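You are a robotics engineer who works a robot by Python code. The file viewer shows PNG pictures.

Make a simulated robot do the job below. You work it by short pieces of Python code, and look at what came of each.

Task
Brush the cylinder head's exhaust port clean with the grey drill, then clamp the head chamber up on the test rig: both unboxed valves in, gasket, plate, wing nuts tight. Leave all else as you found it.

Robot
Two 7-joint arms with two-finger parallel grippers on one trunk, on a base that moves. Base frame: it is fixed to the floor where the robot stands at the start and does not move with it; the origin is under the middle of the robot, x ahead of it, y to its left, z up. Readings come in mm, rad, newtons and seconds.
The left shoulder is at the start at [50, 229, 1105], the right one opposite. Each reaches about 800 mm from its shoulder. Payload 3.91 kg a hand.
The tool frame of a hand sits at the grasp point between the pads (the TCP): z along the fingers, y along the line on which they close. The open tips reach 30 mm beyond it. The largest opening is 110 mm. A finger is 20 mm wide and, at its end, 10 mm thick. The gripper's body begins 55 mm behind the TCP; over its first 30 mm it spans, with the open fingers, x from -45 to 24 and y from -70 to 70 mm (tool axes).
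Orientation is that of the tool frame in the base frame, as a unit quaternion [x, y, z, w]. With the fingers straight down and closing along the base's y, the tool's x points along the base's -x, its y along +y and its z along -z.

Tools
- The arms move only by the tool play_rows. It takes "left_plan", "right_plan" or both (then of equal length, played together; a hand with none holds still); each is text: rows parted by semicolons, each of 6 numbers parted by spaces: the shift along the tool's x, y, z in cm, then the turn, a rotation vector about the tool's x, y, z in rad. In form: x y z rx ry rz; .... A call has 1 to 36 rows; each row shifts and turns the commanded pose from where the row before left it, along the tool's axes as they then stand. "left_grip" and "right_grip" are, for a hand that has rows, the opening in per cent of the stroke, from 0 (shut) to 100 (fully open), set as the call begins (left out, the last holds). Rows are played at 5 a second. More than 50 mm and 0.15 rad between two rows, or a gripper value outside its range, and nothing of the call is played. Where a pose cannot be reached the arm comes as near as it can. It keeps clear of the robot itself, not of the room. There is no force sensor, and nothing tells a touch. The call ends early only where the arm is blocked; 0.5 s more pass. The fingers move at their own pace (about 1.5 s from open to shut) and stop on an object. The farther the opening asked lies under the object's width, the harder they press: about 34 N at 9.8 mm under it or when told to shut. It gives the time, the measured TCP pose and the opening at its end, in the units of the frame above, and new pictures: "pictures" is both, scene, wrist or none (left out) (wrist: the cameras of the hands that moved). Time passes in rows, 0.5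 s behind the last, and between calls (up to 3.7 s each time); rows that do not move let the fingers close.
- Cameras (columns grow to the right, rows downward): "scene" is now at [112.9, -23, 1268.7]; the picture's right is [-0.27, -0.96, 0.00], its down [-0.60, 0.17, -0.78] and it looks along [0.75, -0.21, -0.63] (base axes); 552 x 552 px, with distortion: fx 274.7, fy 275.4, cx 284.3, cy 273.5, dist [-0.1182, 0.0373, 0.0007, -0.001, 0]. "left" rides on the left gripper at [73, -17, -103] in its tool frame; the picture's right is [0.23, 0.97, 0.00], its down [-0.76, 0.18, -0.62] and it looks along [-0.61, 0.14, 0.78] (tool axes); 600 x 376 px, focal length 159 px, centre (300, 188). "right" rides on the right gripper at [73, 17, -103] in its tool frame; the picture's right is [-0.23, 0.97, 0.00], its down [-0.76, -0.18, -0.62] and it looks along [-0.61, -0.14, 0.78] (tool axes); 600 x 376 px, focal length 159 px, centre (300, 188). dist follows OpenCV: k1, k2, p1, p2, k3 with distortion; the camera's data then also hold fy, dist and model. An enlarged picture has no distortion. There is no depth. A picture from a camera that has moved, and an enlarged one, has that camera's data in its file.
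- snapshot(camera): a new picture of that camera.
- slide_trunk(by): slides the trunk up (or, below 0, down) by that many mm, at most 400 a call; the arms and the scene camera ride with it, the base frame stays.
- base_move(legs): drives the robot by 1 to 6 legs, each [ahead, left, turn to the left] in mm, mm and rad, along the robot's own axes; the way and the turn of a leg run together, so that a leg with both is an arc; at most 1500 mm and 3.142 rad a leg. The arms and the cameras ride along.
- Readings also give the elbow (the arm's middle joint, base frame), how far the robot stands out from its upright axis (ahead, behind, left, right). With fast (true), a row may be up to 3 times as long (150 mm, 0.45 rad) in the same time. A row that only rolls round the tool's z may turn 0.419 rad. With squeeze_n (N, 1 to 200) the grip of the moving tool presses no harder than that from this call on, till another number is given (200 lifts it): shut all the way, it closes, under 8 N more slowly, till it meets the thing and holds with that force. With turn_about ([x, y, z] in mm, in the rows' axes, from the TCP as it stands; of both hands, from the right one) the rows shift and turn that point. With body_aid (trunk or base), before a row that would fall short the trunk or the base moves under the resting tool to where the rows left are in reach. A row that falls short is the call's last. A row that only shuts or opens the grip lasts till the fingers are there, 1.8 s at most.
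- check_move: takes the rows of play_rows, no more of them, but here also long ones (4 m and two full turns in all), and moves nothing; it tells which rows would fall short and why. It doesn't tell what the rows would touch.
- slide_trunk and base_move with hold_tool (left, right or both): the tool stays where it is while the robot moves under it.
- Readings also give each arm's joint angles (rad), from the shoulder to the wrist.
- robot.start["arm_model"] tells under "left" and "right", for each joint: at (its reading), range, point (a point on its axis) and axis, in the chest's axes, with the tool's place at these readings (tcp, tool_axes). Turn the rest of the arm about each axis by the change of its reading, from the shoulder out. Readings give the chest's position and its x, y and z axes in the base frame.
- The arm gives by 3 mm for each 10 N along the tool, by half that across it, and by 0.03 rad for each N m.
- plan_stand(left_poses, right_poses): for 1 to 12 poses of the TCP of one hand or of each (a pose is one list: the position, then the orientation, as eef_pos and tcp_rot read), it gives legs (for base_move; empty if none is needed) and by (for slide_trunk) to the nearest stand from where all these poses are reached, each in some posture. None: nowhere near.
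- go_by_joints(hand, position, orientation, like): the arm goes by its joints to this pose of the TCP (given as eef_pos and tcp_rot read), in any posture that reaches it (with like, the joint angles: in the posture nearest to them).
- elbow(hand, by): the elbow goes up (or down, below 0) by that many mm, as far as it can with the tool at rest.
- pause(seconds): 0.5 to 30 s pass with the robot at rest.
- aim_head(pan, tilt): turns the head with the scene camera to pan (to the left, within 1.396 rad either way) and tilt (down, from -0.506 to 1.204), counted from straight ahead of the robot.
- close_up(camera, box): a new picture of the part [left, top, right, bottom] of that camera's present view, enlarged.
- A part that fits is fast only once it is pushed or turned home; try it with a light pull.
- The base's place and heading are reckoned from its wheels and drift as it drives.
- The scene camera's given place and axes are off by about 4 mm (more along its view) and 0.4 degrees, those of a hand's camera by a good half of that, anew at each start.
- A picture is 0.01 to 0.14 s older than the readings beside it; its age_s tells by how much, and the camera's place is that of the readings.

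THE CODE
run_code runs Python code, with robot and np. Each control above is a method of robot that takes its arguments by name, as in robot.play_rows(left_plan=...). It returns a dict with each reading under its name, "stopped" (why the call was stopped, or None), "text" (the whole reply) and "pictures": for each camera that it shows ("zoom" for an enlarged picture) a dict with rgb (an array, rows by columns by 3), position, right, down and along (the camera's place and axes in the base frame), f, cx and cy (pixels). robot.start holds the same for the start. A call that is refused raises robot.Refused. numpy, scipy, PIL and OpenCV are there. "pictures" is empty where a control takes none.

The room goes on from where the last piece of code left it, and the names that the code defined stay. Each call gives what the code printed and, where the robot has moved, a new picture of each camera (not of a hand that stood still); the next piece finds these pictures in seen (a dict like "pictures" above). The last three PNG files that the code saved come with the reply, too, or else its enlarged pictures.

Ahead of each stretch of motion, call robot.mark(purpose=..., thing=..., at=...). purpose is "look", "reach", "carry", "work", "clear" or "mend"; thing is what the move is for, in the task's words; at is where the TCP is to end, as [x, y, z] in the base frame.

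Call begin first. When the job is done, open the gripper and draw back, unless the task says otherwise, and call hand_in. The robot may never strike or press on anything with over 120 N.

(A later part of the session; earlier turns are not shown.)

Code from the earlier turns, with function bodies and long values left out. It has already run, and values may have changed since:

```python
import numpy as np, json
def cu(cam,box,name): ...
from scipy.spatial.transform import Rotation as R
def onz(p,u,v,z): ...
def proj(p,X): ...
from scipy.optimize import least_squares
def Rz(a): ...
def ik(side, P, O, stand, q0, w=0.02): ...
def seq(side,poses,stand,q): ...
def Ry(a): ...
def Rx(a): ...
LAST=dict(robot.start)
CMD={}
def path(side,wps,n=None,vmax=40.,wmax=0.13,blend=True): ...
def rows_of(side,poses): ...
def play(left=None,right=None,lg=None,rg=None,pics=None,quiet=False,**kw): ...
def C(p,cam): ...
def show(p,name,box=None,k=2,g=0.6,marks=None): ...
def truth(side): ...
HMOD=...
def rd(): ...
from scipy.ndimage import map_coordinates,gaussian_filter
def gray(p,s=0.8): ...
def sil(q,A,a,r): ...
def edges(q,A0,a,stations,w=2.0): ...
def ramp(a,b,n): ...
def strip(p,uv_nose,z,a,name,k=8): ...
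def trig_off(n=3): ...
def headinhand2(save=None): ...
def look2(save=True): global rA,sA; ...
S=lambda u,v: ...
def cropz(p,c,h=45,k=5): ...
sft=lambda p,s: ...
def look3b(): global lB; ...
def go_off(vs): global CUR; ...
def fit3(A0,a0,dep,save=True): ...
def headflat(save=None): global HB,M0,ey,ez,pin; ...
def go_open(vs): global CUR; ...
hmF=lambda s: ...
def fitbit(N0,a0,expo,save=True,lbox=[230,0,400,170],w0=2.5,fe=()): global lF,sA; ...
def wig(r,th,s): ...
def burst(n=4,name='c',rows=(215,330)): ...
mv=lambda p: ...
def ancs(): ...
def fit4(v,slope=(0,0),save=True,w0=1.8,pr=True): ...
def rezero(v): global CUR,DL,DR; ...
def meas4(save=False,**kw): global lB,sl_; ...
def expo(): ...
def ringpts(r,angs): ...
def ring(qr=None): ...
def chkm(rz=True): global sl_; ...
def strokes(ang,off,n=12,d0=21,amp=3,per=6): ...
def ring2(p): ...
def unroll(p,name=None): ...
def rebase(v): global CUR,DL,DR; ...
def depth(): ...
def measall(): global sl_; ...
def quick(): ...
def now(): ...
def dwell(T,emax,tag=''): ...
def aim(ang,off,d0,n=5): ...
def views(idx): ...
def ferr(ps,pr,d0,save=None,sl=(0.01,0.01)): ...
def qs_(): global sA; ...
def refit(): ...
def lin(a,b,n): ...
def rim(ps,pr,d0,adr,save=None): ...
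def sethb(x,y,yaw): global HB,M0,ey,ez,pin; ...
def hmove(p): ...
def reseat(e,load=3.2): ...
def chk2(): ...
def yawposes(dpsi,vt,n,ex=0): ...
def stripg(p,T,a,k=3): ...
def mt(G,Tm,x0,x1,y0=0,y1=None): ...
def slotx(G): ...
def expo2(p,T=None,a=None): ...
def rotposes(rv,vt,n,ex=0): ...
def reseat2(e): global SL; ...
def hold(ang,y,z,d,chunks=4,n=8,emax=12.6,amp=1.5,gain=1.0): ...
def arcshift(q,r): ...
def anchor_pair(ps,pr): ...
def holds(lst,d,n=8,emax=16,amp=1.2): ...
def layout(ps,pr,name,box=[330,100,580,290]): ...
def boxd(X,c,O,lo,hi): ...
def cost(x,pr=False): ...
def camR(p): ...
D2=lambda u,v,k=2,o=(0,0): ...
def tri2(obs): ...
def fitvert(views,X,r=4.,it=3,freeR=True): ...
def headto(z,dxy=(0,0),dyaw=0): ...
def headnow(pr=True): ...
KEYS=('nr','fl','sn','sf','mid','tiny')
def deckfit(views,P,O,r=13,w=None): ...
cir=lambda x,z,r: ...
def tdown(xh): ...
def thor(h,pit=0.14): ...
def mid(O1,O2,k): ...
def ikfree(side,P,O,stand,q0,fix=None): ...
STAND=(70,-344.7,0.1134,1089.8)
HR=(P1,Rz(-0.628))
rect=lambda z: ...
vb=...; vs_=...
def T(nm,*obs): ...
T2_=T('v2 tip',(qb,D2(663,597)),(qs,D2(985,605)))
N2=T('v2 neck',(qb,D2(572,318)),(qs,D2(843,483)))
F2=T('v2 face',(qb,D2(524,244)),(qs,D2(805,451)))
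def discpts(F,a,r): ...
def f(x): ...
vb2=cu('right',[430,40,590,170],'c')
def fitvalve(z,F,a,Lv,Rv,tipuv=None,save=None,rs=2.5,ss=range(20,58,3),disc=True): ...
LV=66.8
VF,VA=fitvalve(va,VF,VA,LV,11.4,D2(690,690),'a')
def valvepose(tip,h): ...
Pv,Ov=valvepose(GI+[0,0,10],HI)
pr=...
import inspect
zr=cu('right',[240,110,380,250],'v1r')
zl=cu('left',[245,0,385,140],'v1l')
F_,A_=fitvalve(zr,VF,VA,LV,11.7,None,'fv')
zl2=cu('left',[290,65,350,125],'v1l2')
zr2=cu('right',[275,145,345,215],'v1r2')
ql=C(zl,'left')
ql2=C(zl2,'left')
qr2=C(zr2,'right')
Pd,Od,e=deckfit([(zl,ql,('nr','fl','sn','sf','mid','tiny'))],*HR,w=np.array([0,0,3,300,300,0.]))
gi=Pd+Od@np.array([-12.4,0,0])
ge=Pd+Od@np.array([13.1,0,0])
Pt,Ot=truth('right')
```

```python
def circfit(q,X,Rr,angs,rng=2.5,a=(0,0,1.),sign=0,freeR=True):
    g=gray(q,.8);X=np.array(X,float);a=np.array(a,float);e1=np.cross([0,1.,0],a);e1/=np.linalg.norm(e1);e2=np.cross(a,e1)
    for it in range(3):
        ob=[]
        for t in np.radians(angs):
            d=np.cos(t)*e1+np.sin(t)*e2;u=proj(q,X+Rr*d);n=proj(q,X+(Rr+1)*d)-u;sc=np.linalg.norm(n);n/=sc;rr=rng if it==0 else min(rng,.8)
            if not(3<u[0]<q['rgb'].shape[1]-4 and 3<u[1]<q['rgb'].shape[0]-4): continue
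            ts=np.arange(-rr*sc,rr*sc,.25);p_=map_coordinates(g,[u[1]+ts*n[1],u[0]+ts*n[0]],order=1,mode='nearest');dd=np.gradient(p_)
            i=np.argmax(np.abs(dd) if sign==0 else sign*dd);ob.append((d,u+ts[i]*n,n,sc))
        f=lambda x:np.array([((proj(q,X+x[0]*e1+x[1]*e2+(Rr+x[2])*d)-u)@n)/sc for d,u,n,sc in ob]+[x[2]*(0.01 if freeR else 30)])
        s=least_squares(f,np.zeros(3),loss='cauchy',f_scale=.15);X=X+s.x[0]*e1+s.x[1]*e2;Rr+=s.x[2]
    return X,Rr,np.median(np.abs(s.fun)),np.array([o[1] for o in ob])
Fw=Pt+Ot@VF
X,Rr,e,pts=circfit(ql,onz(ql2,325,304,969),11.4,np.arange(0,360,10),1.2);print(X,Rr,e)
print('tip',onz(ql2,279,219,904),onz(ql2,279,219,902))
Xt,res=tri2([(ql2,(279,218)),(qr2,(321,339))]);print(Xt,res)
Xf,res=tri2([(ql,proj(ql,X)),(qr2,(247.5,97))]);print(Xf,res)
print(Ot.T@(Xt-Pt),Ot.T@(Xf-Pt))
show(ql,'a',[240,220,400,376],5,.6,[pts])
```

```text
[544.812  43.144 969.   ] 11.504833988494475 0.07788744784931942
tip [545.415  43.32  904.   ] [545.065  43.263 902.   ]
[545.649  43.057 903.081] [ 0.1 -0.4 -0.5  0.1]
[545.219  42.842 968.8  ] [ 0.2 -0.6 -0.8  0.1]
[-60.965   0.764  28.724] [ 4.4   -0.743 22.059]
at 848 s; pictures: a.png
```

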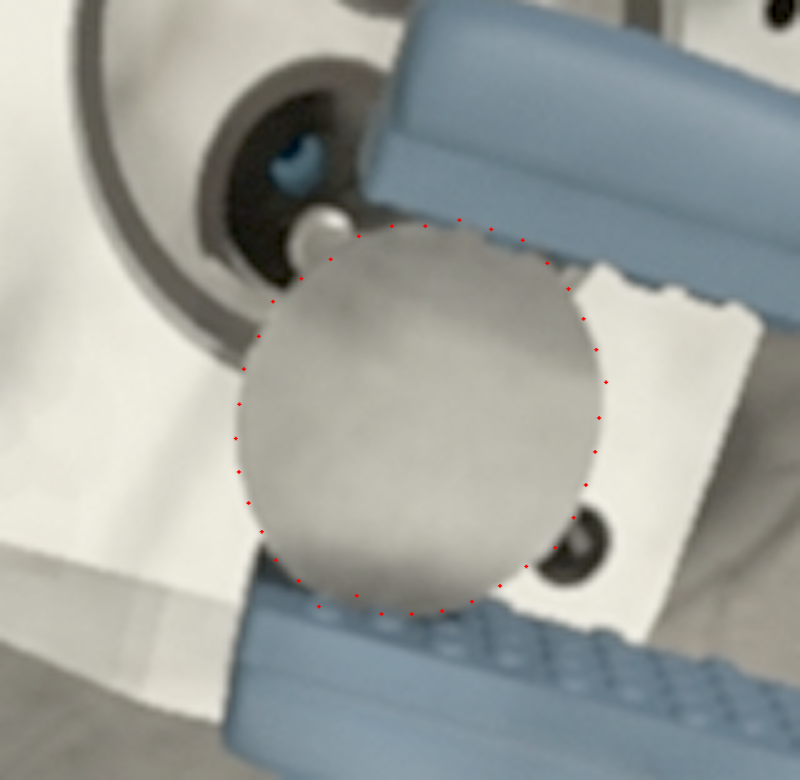

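```python
P0,O0=CMD['right']
P1=P0+np.array([-0.2,-1.5,-42.])
robot.mark(purpose='carry',thing='intake valve',at=[float(x) for x in P1+[0,0,-15]])
r=play(right=path('right',[(P0+[-0.2,-1.5,-8],O0),(P1,O0)],n=6))
zl=cu('left',[245,0,385,140],'v1l');zl2=cu('left',[290,55,350,115],'v1l2');zr2=cu('right',[275,145,345,215],'v1r2')
ql=C(zl,'left');ql2=C(zl2,'left');qr2=C(zr2,'right')
Pt,Ot=truth('right');print(Pt,Pt+Ot@np.array([4.4,-.74,22.06]),Pt+Ot@np.array([-61,.76,28.7]))
Fz=(Pt+Ot@np.array([4.6,-.74,22.06]))
X,Rr,e,pts=circfit(ql2,Fz,11.5,np.arange(0,360,10),1.5);print(X,Rr,e)
show(ql2,'a',None,2,.6,[pts])
```

```text
right pos [531.6  23.4 927.3] dP [0.3 0.7 1.7] dR [ 0.004 -0.001  0.003] w 21.8 q [ 1.18 -0.3  -1.64  1.12 -0.36 -0.63 -1.48]
[530.556  21.706 927.763] [543.334  40.089 930.068] [543.62   40.391 864.316]
[544.332  40.824 930.267] 11.480969499116219 0.06152227080772371
at 850 s; pictures: scene, right, v1l2.png, v1r2.png, a.png
```

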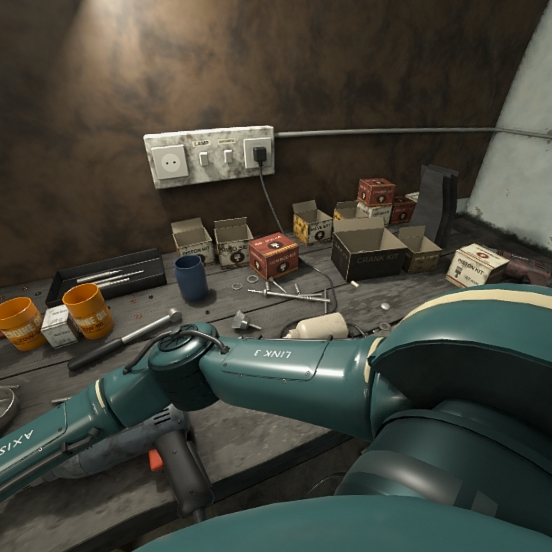

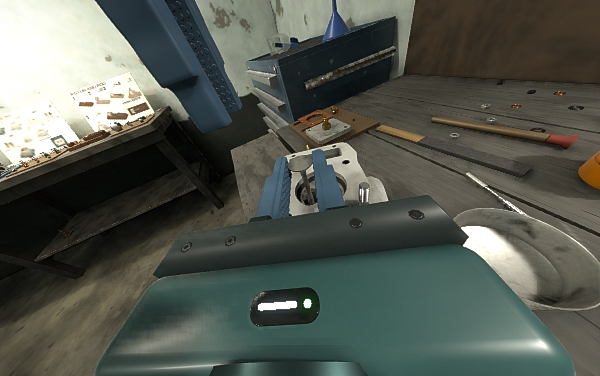

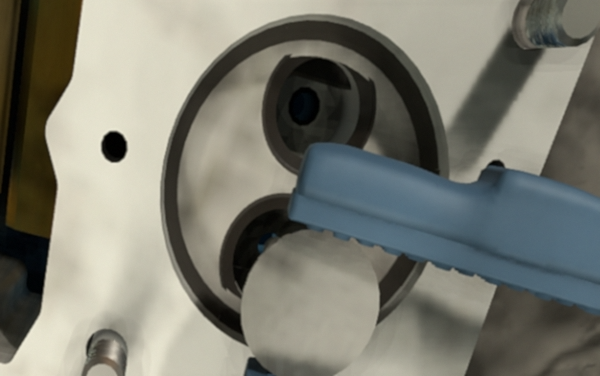

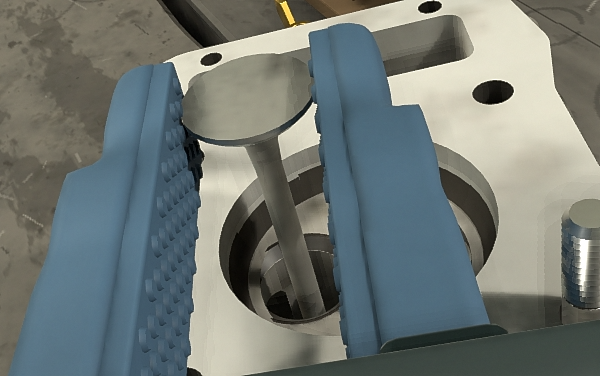

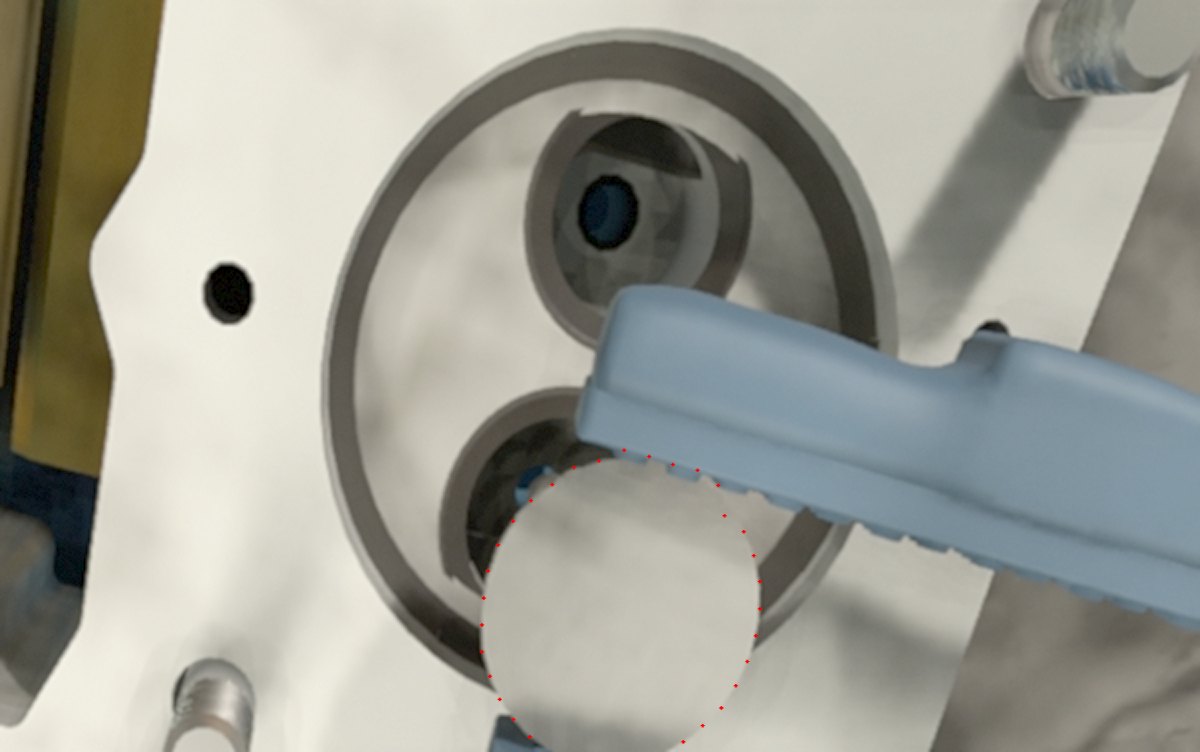

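```python
P0,O0=CMD['right']
r=play(right=path('right',[(P0+[0.4,0.6,-5],O0),(P0+[0.4,0.6,-17.5],O0)],n=6))
zl2=cu('left',[290,55,350,115],'v1l2');zr2=cu('right',[275,145,345,215],'v1r2')
ql2=C(zl2,'left');qr2=C(zr2,'right')
Pt,Ot=truth('right');print(Pt,Pt+Ot@np.array([4.4,-.74,22.06]),Pt+Ot@np.array([-61,.76,28.7]))
Fz=(Pt+Ot@np.array([4.6,-.74,22.06]))
X,Rr,e,pts=circfit(ql2,Fz,11.5,np.arange(0,360,10),1.5);print(X,Rr,e)
```

```text
right pos [531.3  22.9 910.7] dP [-0.4 -0.4  2.6] dR [ 0.006 -0.001  0.004] w 21.8 q [ 1.14 -0.3  -1.65  1.08 -0.44 -0.6  -1.44]
[531.389  22.683 911.279] [544.153  41.068 913.655] [544.512  41.571 847.905]
[544.386  41.007 913.854] 11.546755963862294 0.044670027954775884
at 851 s; pictures: scene, right, v1l2.png, v1r2.png
```

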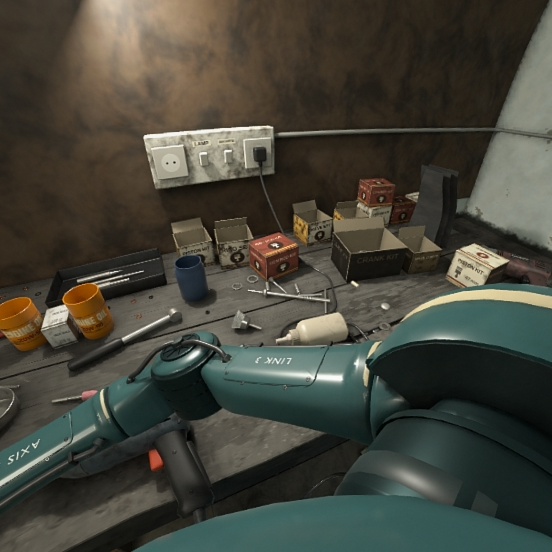

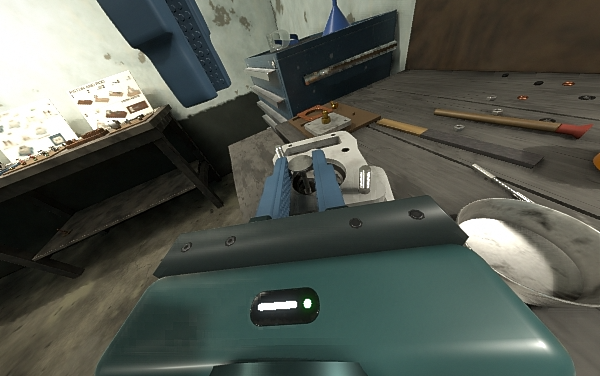

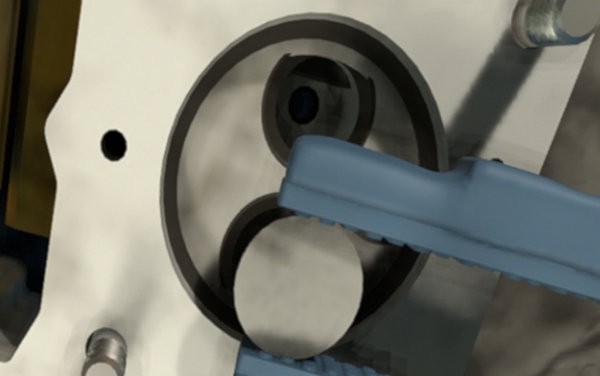

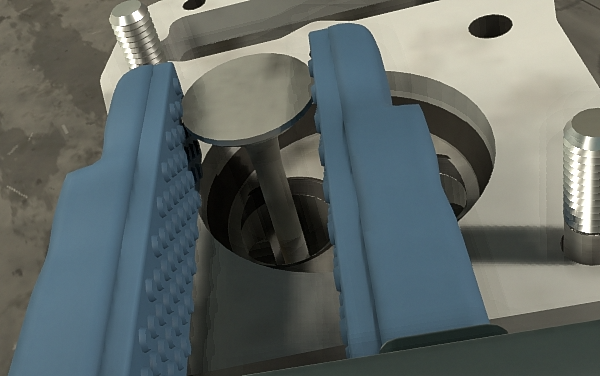

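```python
P0,O0=CMD['right']
robot.mark(purpose='clear',thing='intake valve',at=[float(x) for x in P0])
r=play(right=[(P0,O0)],rg=27,squeeze_n=200)
zl2=cu('left',[290,55,350,115],'v1l2');zr2=cu('right',[275,145,345,215],'v1r2')
```

```text
right pos [531.7  21.8 909.9] dP [-0.  -1.5  1.8] dR [ 0.006 -0.001  0.004] w 29.9 q [ 1.13 -0.3  -1.65  1.08 -0.44 -0.6  -1.43]
at 852 s; pictures: scene, right, v1l2.png, v1r2.png
```

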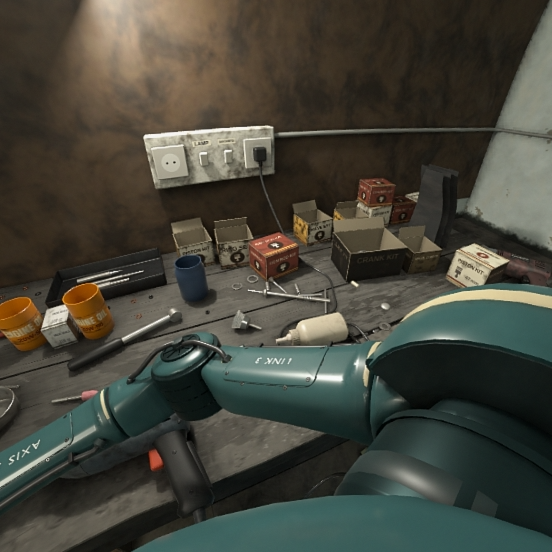

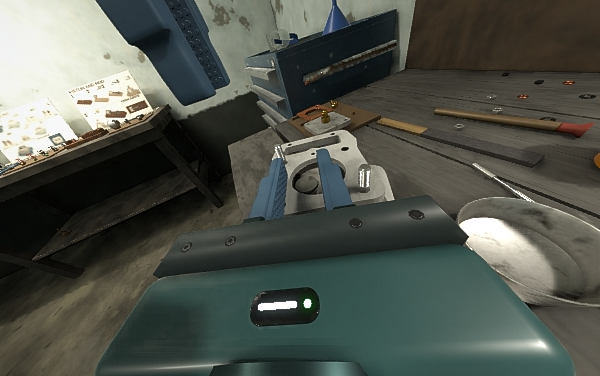

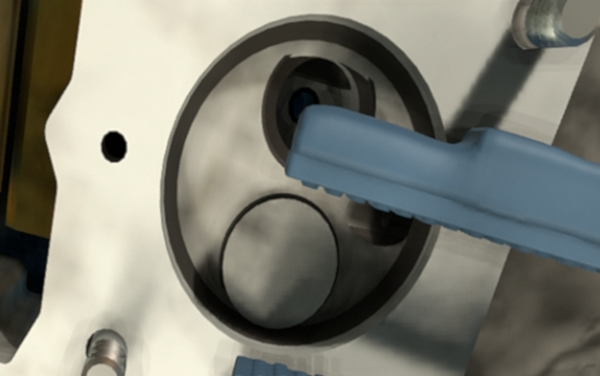

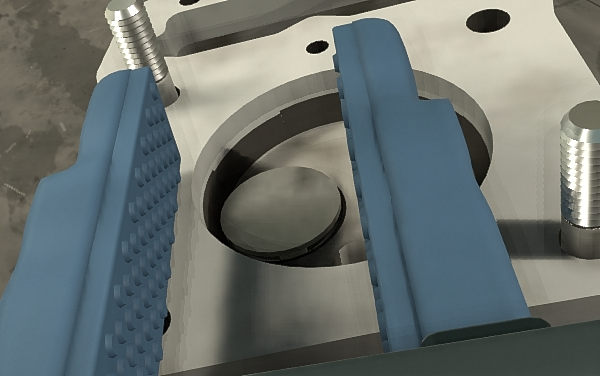

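```python
ql2=C(zl2,'left');qr2=C(zr2,'right')
for z in (882,884,886):
    X,Rr,e,pts=circfit(ql2,[545,41.7,z],11.5,np.arange(0,360,10),1.5);X2,R2,e2,pts2=circfit(qr2,[545,41.7,z],11.5,np.arange(-30,130,10),1.5);print(z,X,Rr,e,X2,R2,e2)
print(tri2([(ql2,(279,263)),(qr2,(281.5,210))]))
print(T2_,N2,F2)
print(type(vb),type(vb2),type(vs_))
show(C(vb,'right') if 0 else vb,'a',None,2,.6);show(vb2,'b',None,2,.6);show(vs_,'c',None,2,.6)
```

```text
882 [544.248  41.654 882.   ] 11.689752424490365 0.02941289450805873 [544.538  40.981 882.   ] 12.835845196493384 0.2017170624755229
884 [544.571  41.726 884.   ] 11.588153717303705 0.027027192546614703 [546.16   43.103 884.   ] 11.825149953029891 0.06618912537493757
886 [544.907  41.8   886.   ] 11.492744541390977 0.029861824750735726 [545.21   41.335 886.   ] 11.341593390567457 0.0339248480689438
(array([545.342,  41.548, 885.013]), array([ 0.1, -0.3, -0.4,  0.1]))
[ 620.738 -737.754  801.053] [ 671.371 -732.655  808.862] [ 684.321 -729.212  811.549]
<class 'dict'> <class 'dict'> <class 'dict'>
at 852 s; pictures: a.png, b.png, c.png
```

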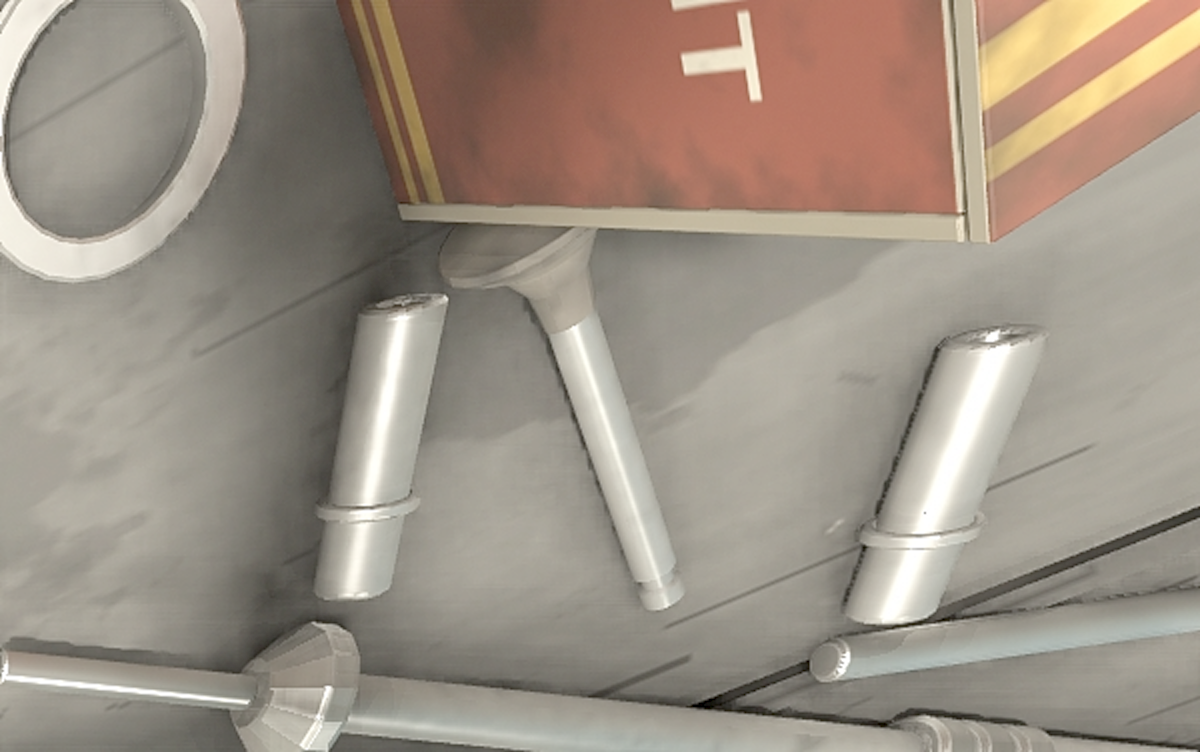

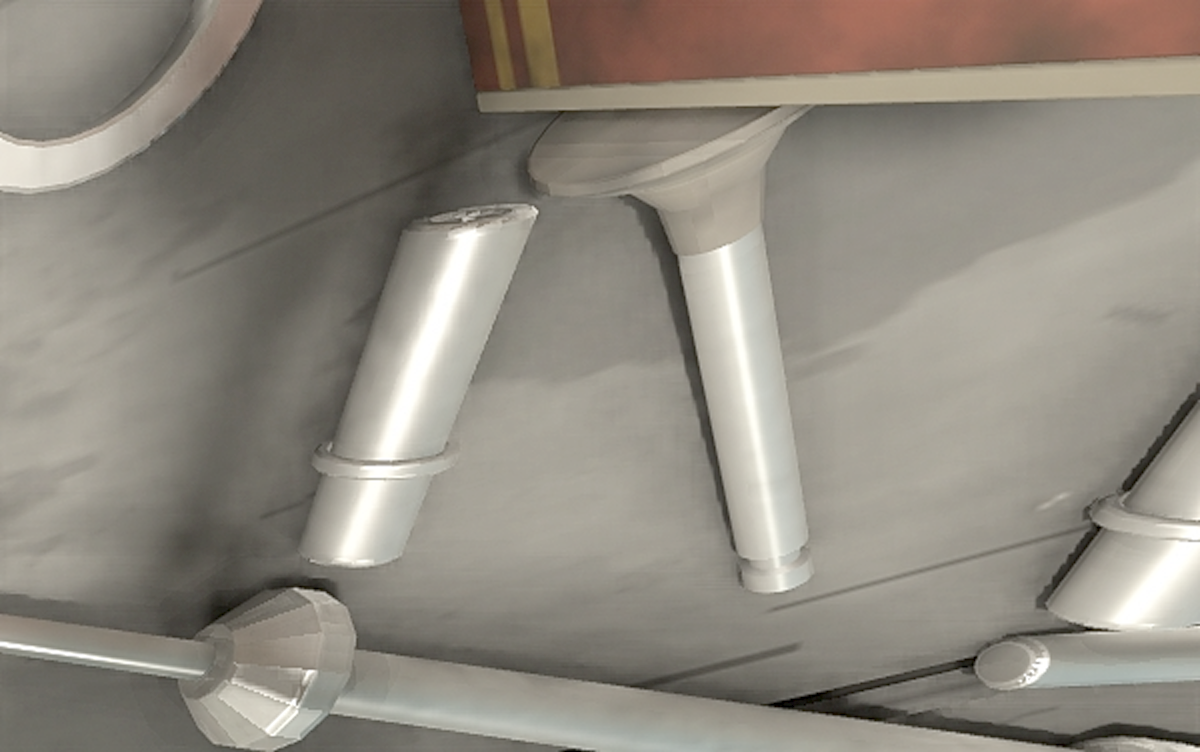

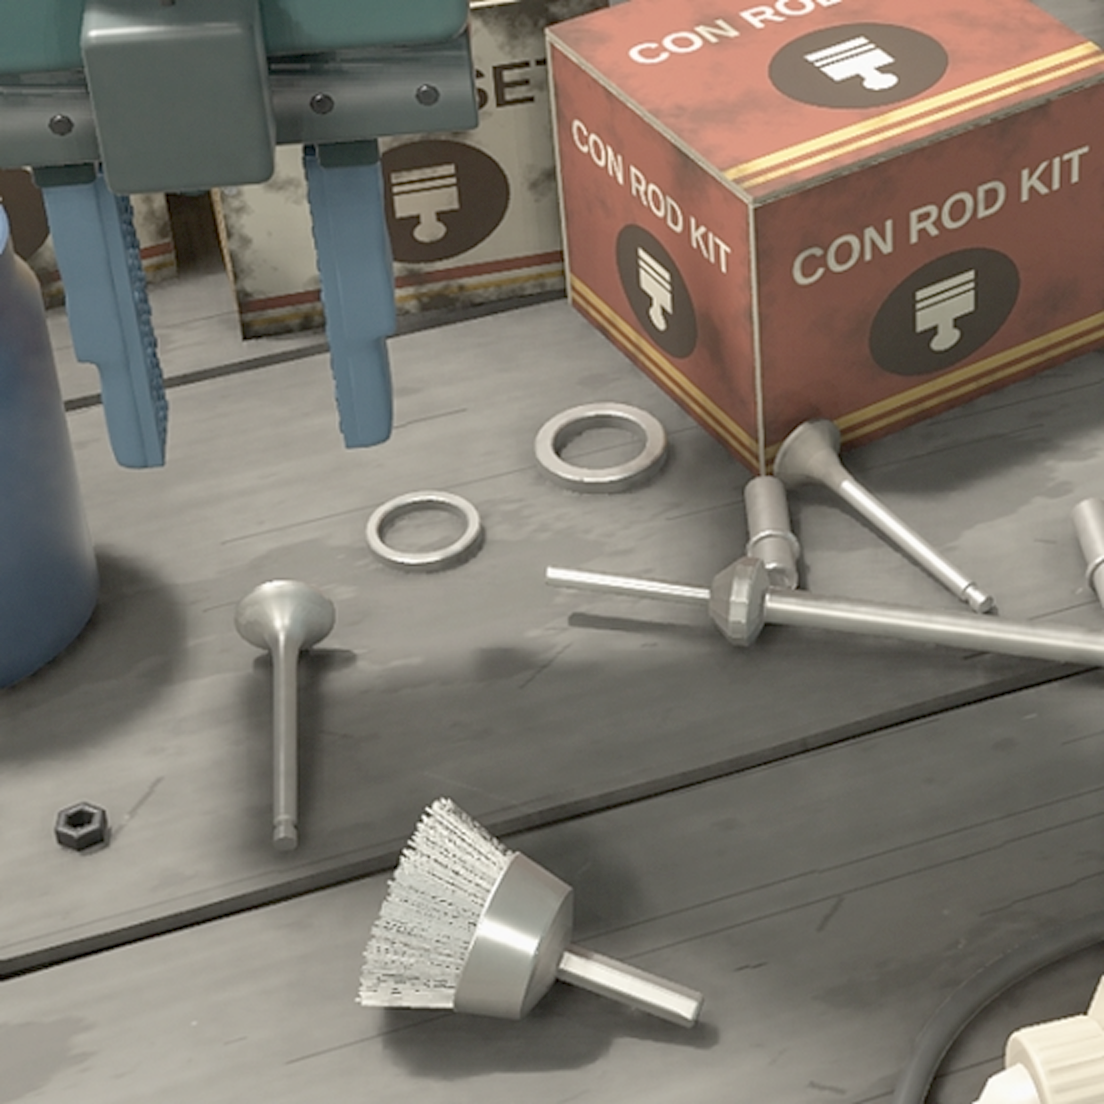

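```python
z3=cu('right',[292,170,324,198],'x');q3=C(z3,'right');show(q3,'a',None,2,.45)
show(q3,'b',None,2,.45,[discpts(np.array([545.3,41.5,885.2]),np.array([0,0,1.]),11.5),discpts(np.array([545.3,41.5,881.7]),np.array([0,0,1.]),11.75)])
```

```text
code254:15: RuntimeWarning: invalid value encountered in divide
  e1=np.cross(a,[0,0,1.]);e1/=np.linalg.norm(e1);e2=np.cross(a,e1);return np.array([F+r*(np.cos(t)*e1+np.sin(t)*e2) for t in ang])
Traceback (most recent call last):
  File "code269", line 3, in <module>
    show(q3,'b',None,2,.45,[discpts(np.array([545.3,41.5,885.2]),np.array([0,0,1.]),11.5),discpts(np.array([545.3,41.5,881.7]),np.array([0,0,1.]),11.75)])
    ~~~~^^^^^^^^^^^^^^^^^^^^^^^^^^^^^^^^^^^^^^^^^^^^^^^^^^^^^^^^^^^^^^^^^^^^^^^^^^^^^^^^^^^^^^^^^^^^^^^^^^^^^^^^^^^^^^^^^^^^^^^^^^^^^^^^^^^^^^^^^^^^^^^^^^
  File "code24", line 12, in show
    c=(int(round(((uv[0]-box[0]+.5)*k-.5)*16)),int(round(((uv[1]-box[1]+.5)*k-.5)*16)))
           ~~~~~^^^^^^^^^^^^^^^^^^^^^^^^^^^^^
ValueError: cannot convert float NaN to integer
at 852 s; pictures: x.png, a.png
```

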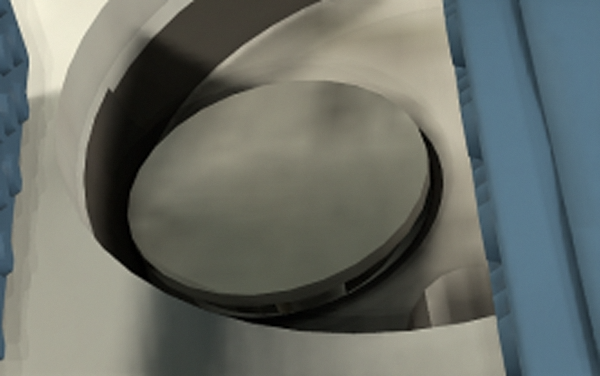

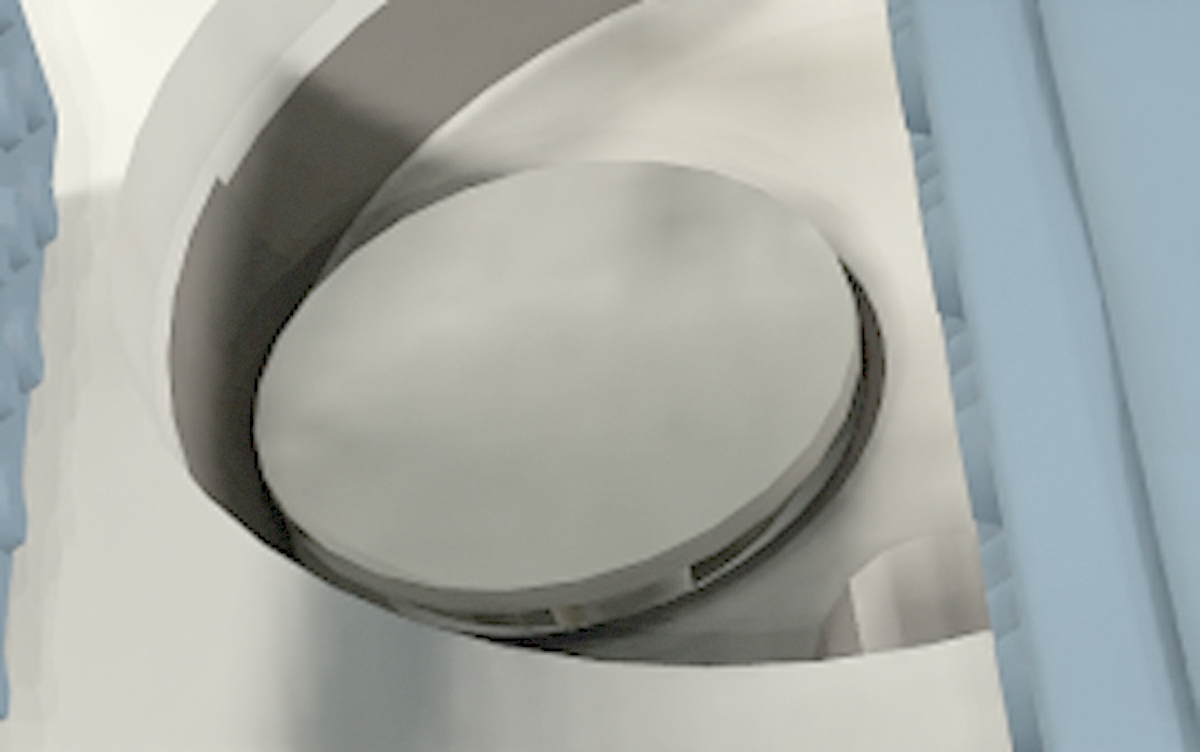

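```python
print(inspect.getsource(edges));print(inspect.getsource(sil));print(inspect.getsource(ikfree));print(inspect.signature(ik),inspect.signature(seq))
def discpts(F,a,r,ang=np.radians(np.arange(0,360,15))):
    a=np.array(a,float);e1=np.cross(a,[0,0,1.]) if abs(a[2])<.95 else np.cross([0,1.,0],a);e1/=np.linalg.norm(e1);e2=np.cross(a,e1);return np.array([F+r*(np.cos(t)*e1+np.sin(t)*e2) for t in ang])
qa=C(vb,'right');qb=C(vb2,'right');qs=C(vs_,'scene')
print(qa['position'],qb['position'],qs['position'])
a2=(N2-T2_)/np.linalg.norm(N2-T2_);print(a2)
for q,n in ((qa,'a'),(qb,'b'),(qs,'c')):
    Fq=T2_+65*a2
    show(q,n,None if n!='c' else [330,180,552,340],2 if n!='c' else 5,.6,[discpts(Fq,a2,10),np.array([T2_]),np.array([N2])])
```

```text
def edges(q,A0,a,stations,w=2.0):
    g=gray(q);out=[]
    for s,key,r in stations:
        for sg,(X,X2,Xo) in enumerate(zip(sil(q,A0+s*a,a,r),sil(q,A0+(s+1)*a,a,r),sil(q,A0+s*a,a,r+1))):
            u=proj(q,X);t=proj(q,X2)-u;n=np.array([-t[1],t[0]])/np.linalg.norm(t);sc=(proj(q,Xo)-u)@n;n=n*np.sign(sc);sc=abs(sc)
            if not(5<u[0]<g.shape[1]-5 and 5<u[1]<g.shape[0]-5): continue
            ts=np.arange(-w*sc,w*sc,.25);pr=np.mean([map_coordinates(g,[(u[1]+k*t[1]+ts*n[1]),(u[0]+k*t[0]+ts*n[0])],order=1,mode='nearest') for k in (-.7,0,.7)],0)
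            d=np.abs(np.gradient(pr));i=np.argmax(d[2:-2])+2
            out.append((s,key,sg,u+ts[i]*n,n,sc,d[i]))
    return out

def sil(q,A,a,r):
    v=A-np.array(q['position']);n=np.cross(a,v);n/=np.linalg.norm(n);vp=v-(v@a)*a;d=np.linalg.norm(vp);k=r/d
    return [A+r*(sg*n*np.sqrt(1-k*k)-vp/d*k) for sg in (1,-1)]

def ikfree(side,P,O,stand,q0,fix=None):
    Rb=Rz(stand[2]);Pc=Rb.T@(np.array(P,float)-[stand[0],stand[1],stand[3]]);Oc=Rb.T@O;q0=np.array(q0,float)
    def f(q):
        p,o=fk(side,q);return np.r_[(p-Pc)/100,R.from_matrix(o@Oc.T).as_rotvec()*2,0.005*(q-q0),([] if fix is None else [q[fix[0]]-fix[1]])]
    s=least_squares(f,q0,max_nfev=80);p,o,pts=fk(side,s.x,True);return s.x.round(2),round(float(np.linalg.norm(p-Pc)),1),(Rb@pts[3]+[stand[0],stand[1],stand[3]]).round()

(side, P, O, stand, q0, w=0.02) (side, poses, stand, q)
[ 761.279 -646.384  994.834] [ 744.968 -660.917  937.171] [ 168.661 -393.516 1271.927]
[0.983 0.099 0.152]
at 852 s; pictures: a.png, b.png, c.png
```

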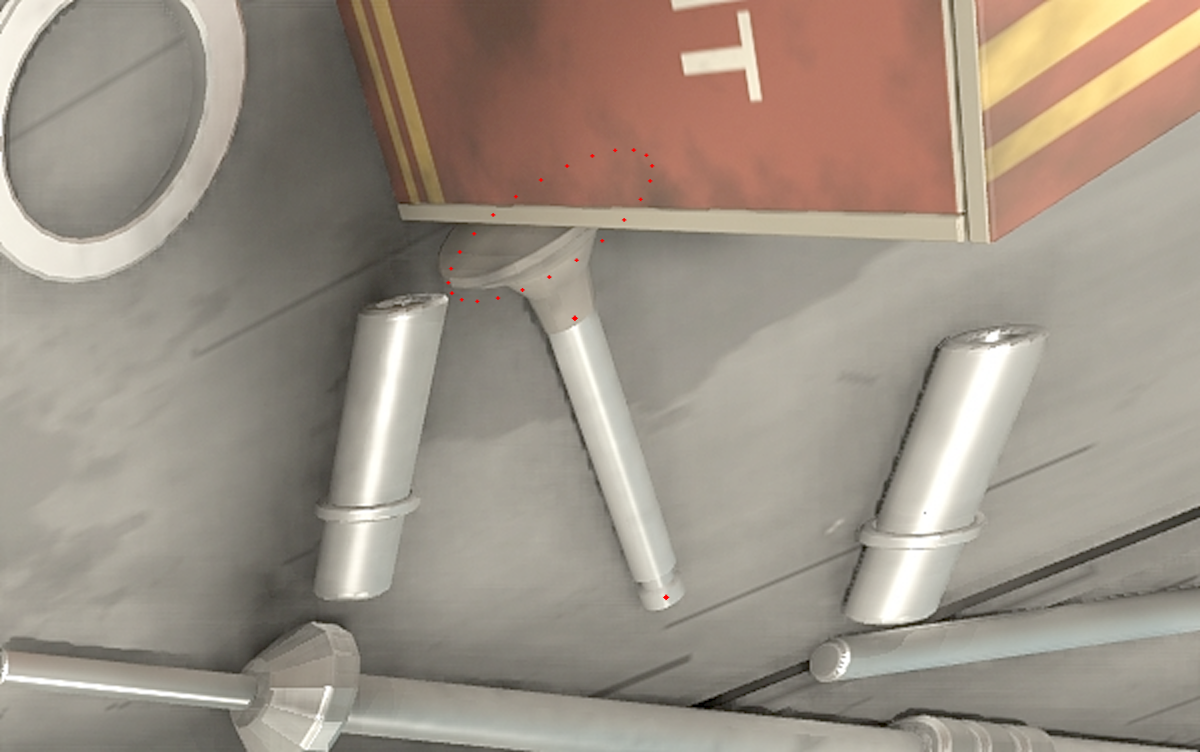

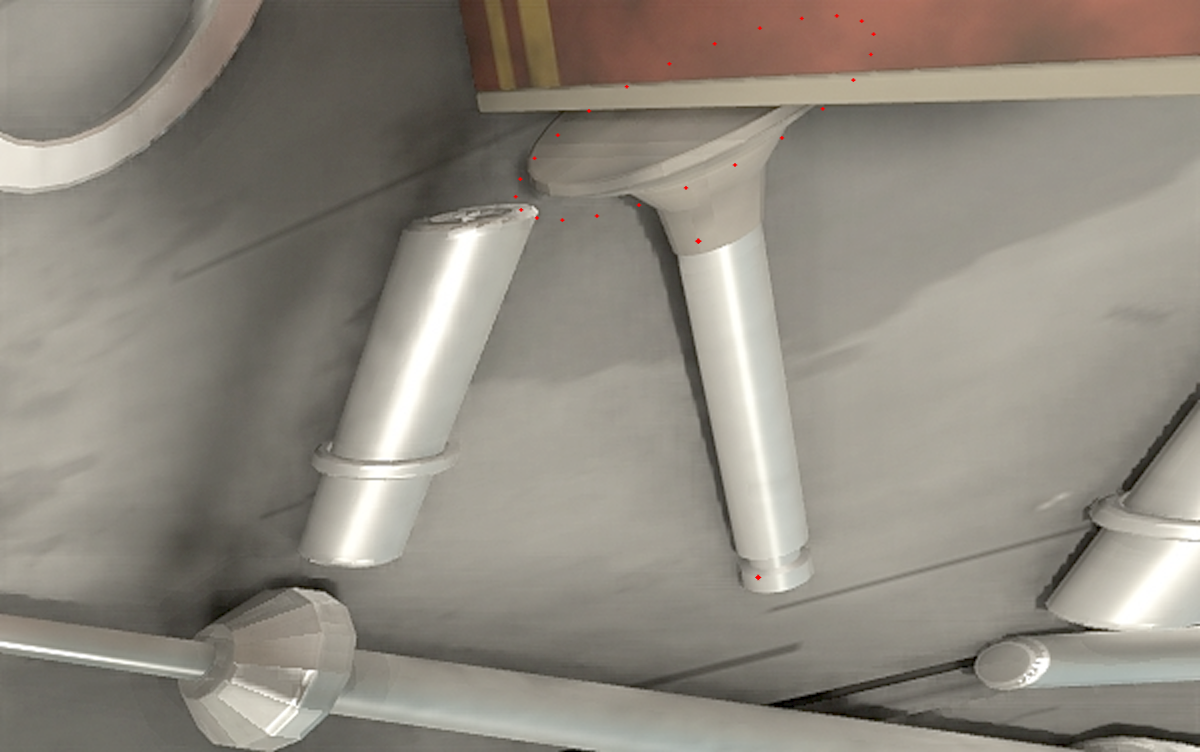

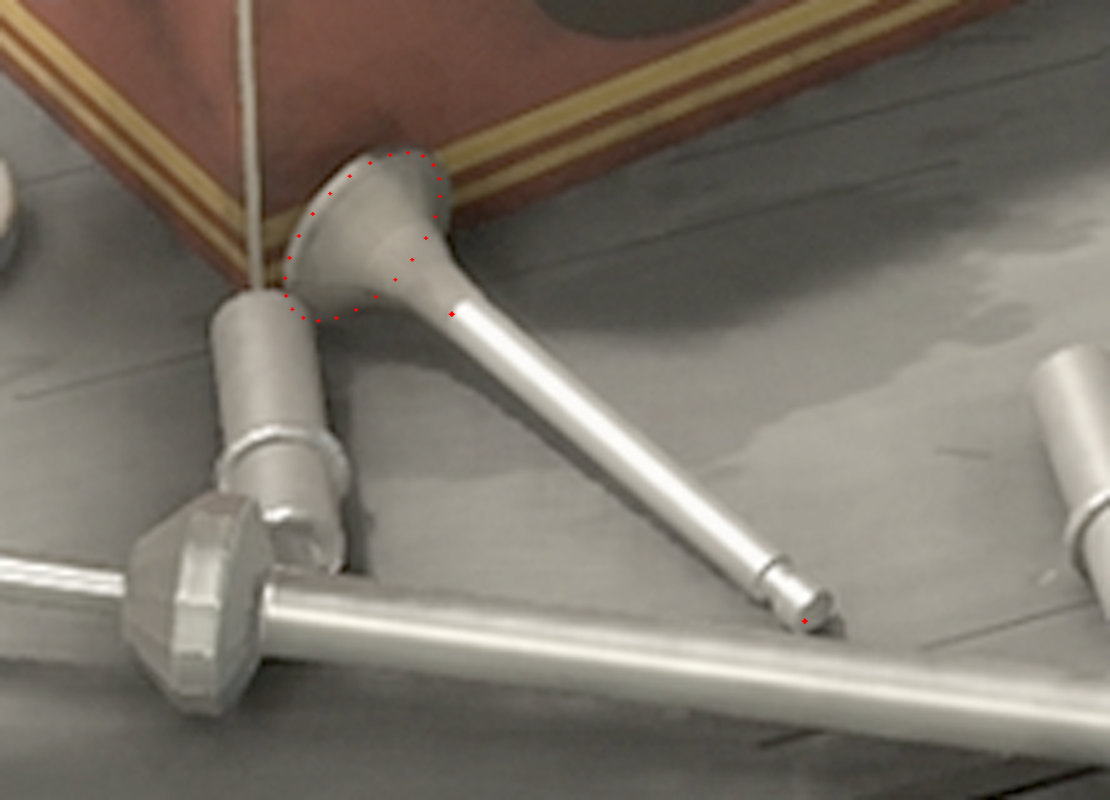

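```python
for q,uv in ((qa,D2(662,594)),(qb,D2(777,570)),(qs,(330+819/5-.4,180+606/5-.4))): print('tip',onz(q,*uv,801.7))
for q,uv in ((qa,D2(573,319)),(qb,D2(720,238)),(qs,(330+455/5-.4,180+304/5-.4))): print('neck',onz(q,*uv,807.6))
for q,uv in ((qa,D2(403,305)),(qb,D2(470,218))): print('guide end',onz(q,*uv,804.7))
for q,uv in ((qa,D2(353,590)),(qb,D2(352,552))): print('guide other',onz(q,*uv,805.5))
print('box',onz(qa,*D2(400,220),799.2),onz(qb,*D2(480,110),799.2),onz(qs,330+253/5,180+292/5,799.2))
print(LAST['right_joint angles'], STAND)
for hd in (0.1,0.0,-0.1):
  for st in (STAND,(70,-344.7,0.0,1089.8)):
    print(hd,st[2],ikfree('right',[666,-733,832],tdown(hd),st,[0.5,0.5,-0.6,1.2,0.5,1.0,-2.8]))
```

```text
tip [ 622.02  -737.114  801.7  ]
tip [ 621.195 -739.002  801.7  ]
tip [ 621.021 -739.699  801.7  ]
neck [ 670.744 -733.07   807.6  ]
neck [ 669.702 -734.824  807.6  ]
neck [ 673.81  -734.767  807.6  ]
guide end [ 685.288 -717.929  804.7  ]
guide end [ 684.51  -719.731  804.7  ]
guide other [ 654.902 -700.666  805.5  ]
guide other [ 653.946 -702.346  805.5  ]
box [ 692.604 -722.662  799.2  ] [ 691.864 -724.743  799.2  ] [ 696.292 -725.813  799.2  ]
[1.133, -0.305, -1.646, 1.075, -0.44, -0.6, -1.433] (70, -344.7, 0.1134, 1089.8)
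0.1 0.1134 (array([-1.24,  2.39,  0.56,  1.03,  2.25, -1.09, -3.15]), 0.0, array([ 394., -743., 1150.]))
0.1 0.0 (array([ 1.17,  0.61, -0.85,  0.85,  1.  , -1.69, -3.16]), 0.0, array([ 366., -739.,  998.]))
0.0 0.1134 (array([ 1.07,  0.83, -0.83,  1.03,  1.1 , -1.69, -2.98]), 0.0, array([ 368., -762.,  996.]))
0.0 0.0 (array([ 1.16,  0.61, -0.84,  0.84,  1.  , -1.69, -3.07]), 0.0, array([ 366., -739.,  998.]))
-0.1 0.1134 (array([ 1.06,  0.83, -0.82,  1.03,  1.1 , -1.69, -2.89]), 0.0, array([ 368., -762.,  995.]))
-0.1 0.0 (array([ 1.16,  0.61, -0.82,  0.84,  0.99, -1.69, -2.97]), 0.0, array([ 366., -738.,  997.]))
at 852 s; pictures: none, as the robot has not moved
```

```python
T2_=np.array([621.5,-738.3,801.7]);a2=np.array([np.cos(.087)*np.cos(.112),np.sin(.087)*np.cos(.112),np.sin(.112)]);F2=T2_+66.5*a2;print(F2)
def v2pose(hd,lean,tilt,s=20.,off=0.,depth=5.):
    O=Rz(hd)@Rx(lean)@Ry(tilt)@tdown(0)
    G=F2-s*a2
    return G-O[:,2]*(28.5-depth)+O[:,1]*off,O
for lean in (-.15,0,.15,.25):
  for tilt in (0,.05):
    P,O=v2pose(.05,lean,tilt)
    for el in (1.07,0.6,1.5):
        print(lean,tilt,O[:,2].round(2),ikfree('right',P,O,STAND,[1.07,0.83,-0.83,1.03,1.1,-1.69,-2.98],fix=(0,el)))
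# neck profile
q=qb;X=onz(q,*D2(720,238),807.6);F_=X+17.3*a2
ob=edges(q,F_,-a2,[(s,'s',r_) for s,r_ in ((6,5),(7,4.4),(8,3.9),(9,3.6),(10,3.3),(12,3),(14,2.8),(16,2.6),(20,2.5),(30,2.5))],.8)
for i in range(0,len(ob),2): print(ob[i][0],round(np.linalg.norm(ob[i][3]-ob[i+1][3])/ob[i][5]/2,2),end='; ')
```

```text
[ 687.333 -732.558  809.132]
-0.15 0 [ 0.01 -0.15 -0.99] (array([ 1.07,  0.81, -0.87,  1.09,  0.98, -1.71, -2.97]), 0.0, array([ 371., -757.,  994.]))
-0.15 0 [ 0.01 -0.15 -0.99] (array([ 0.79,  0.45, -0.  ,  1.18,  0.18, -1.94, -3.33]), 7.9, array([ 372., -675.,  907.]))
-0.15 0 [ 0.01 -0.15 -0.99] (array([ 1.5 ,  0.9 , -1.7 ,  1.09,  1.47, -1.42, -2.86]), 0.0, array([ 378., -771., 1072.]))
-0.15 0.05 [-0.04 -0.15 -0.99] (array([ 1.07,  0.76, -0.81,  1.01,  0.91, -1.77, -3.01]), 0.0, array([ 380., -743.,  989.]))
-0.15 0.05 [-0.04 -0.15 -0.99] (array([ 0.82,  0.43, -0.  ,  1.13,  0.14, -1.96, -3.34]), 9.3, array([ 379., -670.,  913.]))
-0.15 0.05 [-0.04 -0.15 -0.99] (array([ 1.5 ,  0.86, -1.71,  1.01,  1.5 , -1.47, -2.9 ]), 0.0, array([ 387., -761., 1072.]))
0 0 [ 0.  0. -1.] (array([ 1.07,  0.83, -0.83,  1.01,  1.1 , -1.68, -3.04]), 0.0, array([ 369., -761.,  996.]))
0 0 [ 0.  0. -1.] (array([ 0.81,  0.51, -0.  ,  1.13,  0.37, -1.93, -3.31]), 9.1, array([ 371., -692.,  917.]))
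0 0 [ 0.  0. -1.] (array([ 1.5 ,  0.92, -1.7 ,  1.02,  1.63, -1.39, -2.98]), 0.0, array([ 374., -776., 1073.]))
0 0.05 [-0.05 -0.   -1.  ] (array([ 1.07,  0.76, -0.74,  0.94,  1.01, -1.75, -3.09]), 0.0, array([ 379., -746.,  991.]))
0 0.05 [-0.05 -0.   -1.  ] (array([ 0.84,  0.49, -0.  ,  1.08,  0.34, -1.96, -3.33]), 10.7, array([ 377., -687.,  922.]))
0 0.05 [-0.05 -0.   -1.  ] (array([ 1.5 ,  0.87, -1.7 ,  0.94,  1.65, -1.44, -3.02]), 0.0, array([ 384., -765., 1072.]))
0.15 0 [-0.01  0.15 -0.99] (array([ 1.07,  0.83, -0.77,  0.92,  1.21, -1.68, -3.14]), 0.0, array([ 369., -761.,  997.]))
0.15 0 [-0.01  0.15 -0.99] (array([ 0.82,  0.56, -0.  ,  1.06,  0.55, -1.91, -3.3 ]), 10.5, array([ 369., -707.,  926.]))
0.15 0 [-0.01  0.15 -0.99] (array([ 1.5 ,  0.92, -1.72,  0.92,  1.81, -1.38, -3.12]), 0.0, array([ 374., -777., 1072.]))
0.15 0.05 [-0.06  0.15 -0.99] (array([ 1.07,  0.75, -0.65,  0.83,  1.07, -1.76, -3.19]), 0.0, array([ 381., -743.,  991.]))
0.15 0.05 [-0.06  0.15 -0.99] (array([ 0.85,  0.54, -0.  ,  1.01,  0.52, -1.94, -3.32]), 12.3, array([ 375., -702.,  930.]))
0.15 0.05 [-0.06  0.15 -0.99] (array([ 1.5 ,  0.87, -1.73,  0.83,  1.83, -1.43, -3.15]), 0.0, array([ 384., -765., 1071.]))
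0.25 0 [-0.01  0.25 -0.97] (array([ 1.07,  0.81, -0.72,  0.83,  1.26, -1.69, -3.21]), 0.0, array([ 371., -758.,  996.]))
0.25 0 [-0.01  0.25 -0.97] (array([ 0.83,  0.59, -0.  ,  1.01,  0.67, -1.9 , -3.31]), 11.7, array([ 367., -715.,  931.]))
0.25 0 [-0.01  0.25 -0.97] (array([ 1.5 ,  0.91, -1.75,  0.83,  1.95, -1.38, -3.22]), 0.0, array([ 375., -775., 1072.]))
0.25 0.05 [-0.06  0.24 -0.97] (array([ 1.07,  0.72, -0.55,  0.74,  1.06, -1.78, -3.27]), 0.0, array([ 385., -737.,  990.]))
0.25 0.05 [-0.06  0.24 -0.97] (array([ 0.86,  0.58, -0.  ,  0.96,  0.63, -1.93, -3.33]), 13.7, array([ 374., -710.,  936.]))
0.25 0.05 [-0.06  0.24 -0.97] (array([ 1.5 ,  0.86, -1.77,  0.74,  1.97, -1.44, -3.26]), 0.0, array([ 387., -762., 1070.]))
6 4.03; 7 4.32; 8 4.12; 9 3.73; 10 3.25; 12 2.95; 14 2.76; 16 2.53; 20 2.43; 30 2.41;
at 852 s; pictures: none, as the robot has not moved
```

```python
Pg,Og=v2pose(0.0,-.06,0.0,20.,0.,4.5);print(Pg,Og[:,2])
P0,O0=CMD['right']
Ph=Pg-Og[:,2]*55
wps=[(P0+[-3,-6,22],O0),(P0+[-10,-50,58],O0),(np.array([570,-260,985.]),mid(O0,Og,.42)),(np.array([650,-600,950.]),mid(O0,Og,.92)),(Ph+[0,12,25],Og),(Ph,Og)]
pr=path('right',wps,vmax=42,wmax=.135);print(len(pr))
print(robot.check_move(right_plan=rows_of('right',pr))['text'])
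for a in seq('right',pr[::2],STAND,LAST['right_joint angles']) or []: pass
```

```text
[ 667.534 -732.846  830.854] [ 0.    -0.06  -0.998]
22
every row is in reach
Traceback (most recent call last):
  File "code273", line 8, in <module>
    for a in seq('right',pr[::2],STAND,LAST['right_joint angles']) or []: pass
             ~~~^^^^^^^^^^^^^^^^^^^^^^^^^^^^^^^^^^^^^^^^^^^^^^^^^^
  File "code12", line 30, in seq
    for n,P,O in poses:
        ^^^^^
ValueError: not enough values to unpack (expected 3, got 2)
at 852 s; pictures: scene
```

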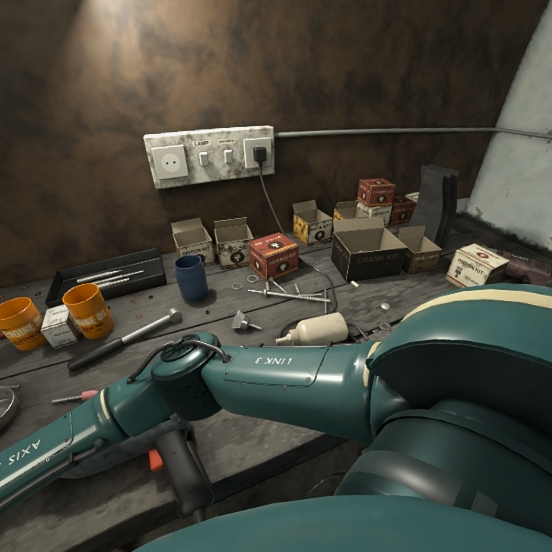

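```python
t=robot.check_move(right_plan=rows_of('right',pr+[(Pg-Og[:,2]*25,Og),(Pg,Og)]))['text'];print(t)
if 'every row' in t:
    robot.mark(purpose='reach',thing='exhaust valve',at=[float(x) for x in Pg])
    r=play(right=pr)
    zr=cu('right',[240,110,380,230],'v2r');qr=C(zr,'right')
    show(qr,'a',None,2,.6,[np.array([T2_]),np.array([F2-17.3*a2]),discpts(F2,a2,10)])
    zs=cu('scene',[240,245,340,345],'x');qs=C(zs,'scene');show(qs,'b',None,2,.6,[np.array([T2_]),discpts(F2,a2,10)])
```

```text
every row is in reach
right pos [ 666.4 -730.3  885.9] dP [-1.1 -0.8  0.1] dR [ 0.002  0.004 -0.   ] w 29.9 q [ 1.49  0.92 -1.57  1.07  1.5  -1.52 -2.88]
at 857 s; pictures: scene, right, a.png, x.png, b.png
```

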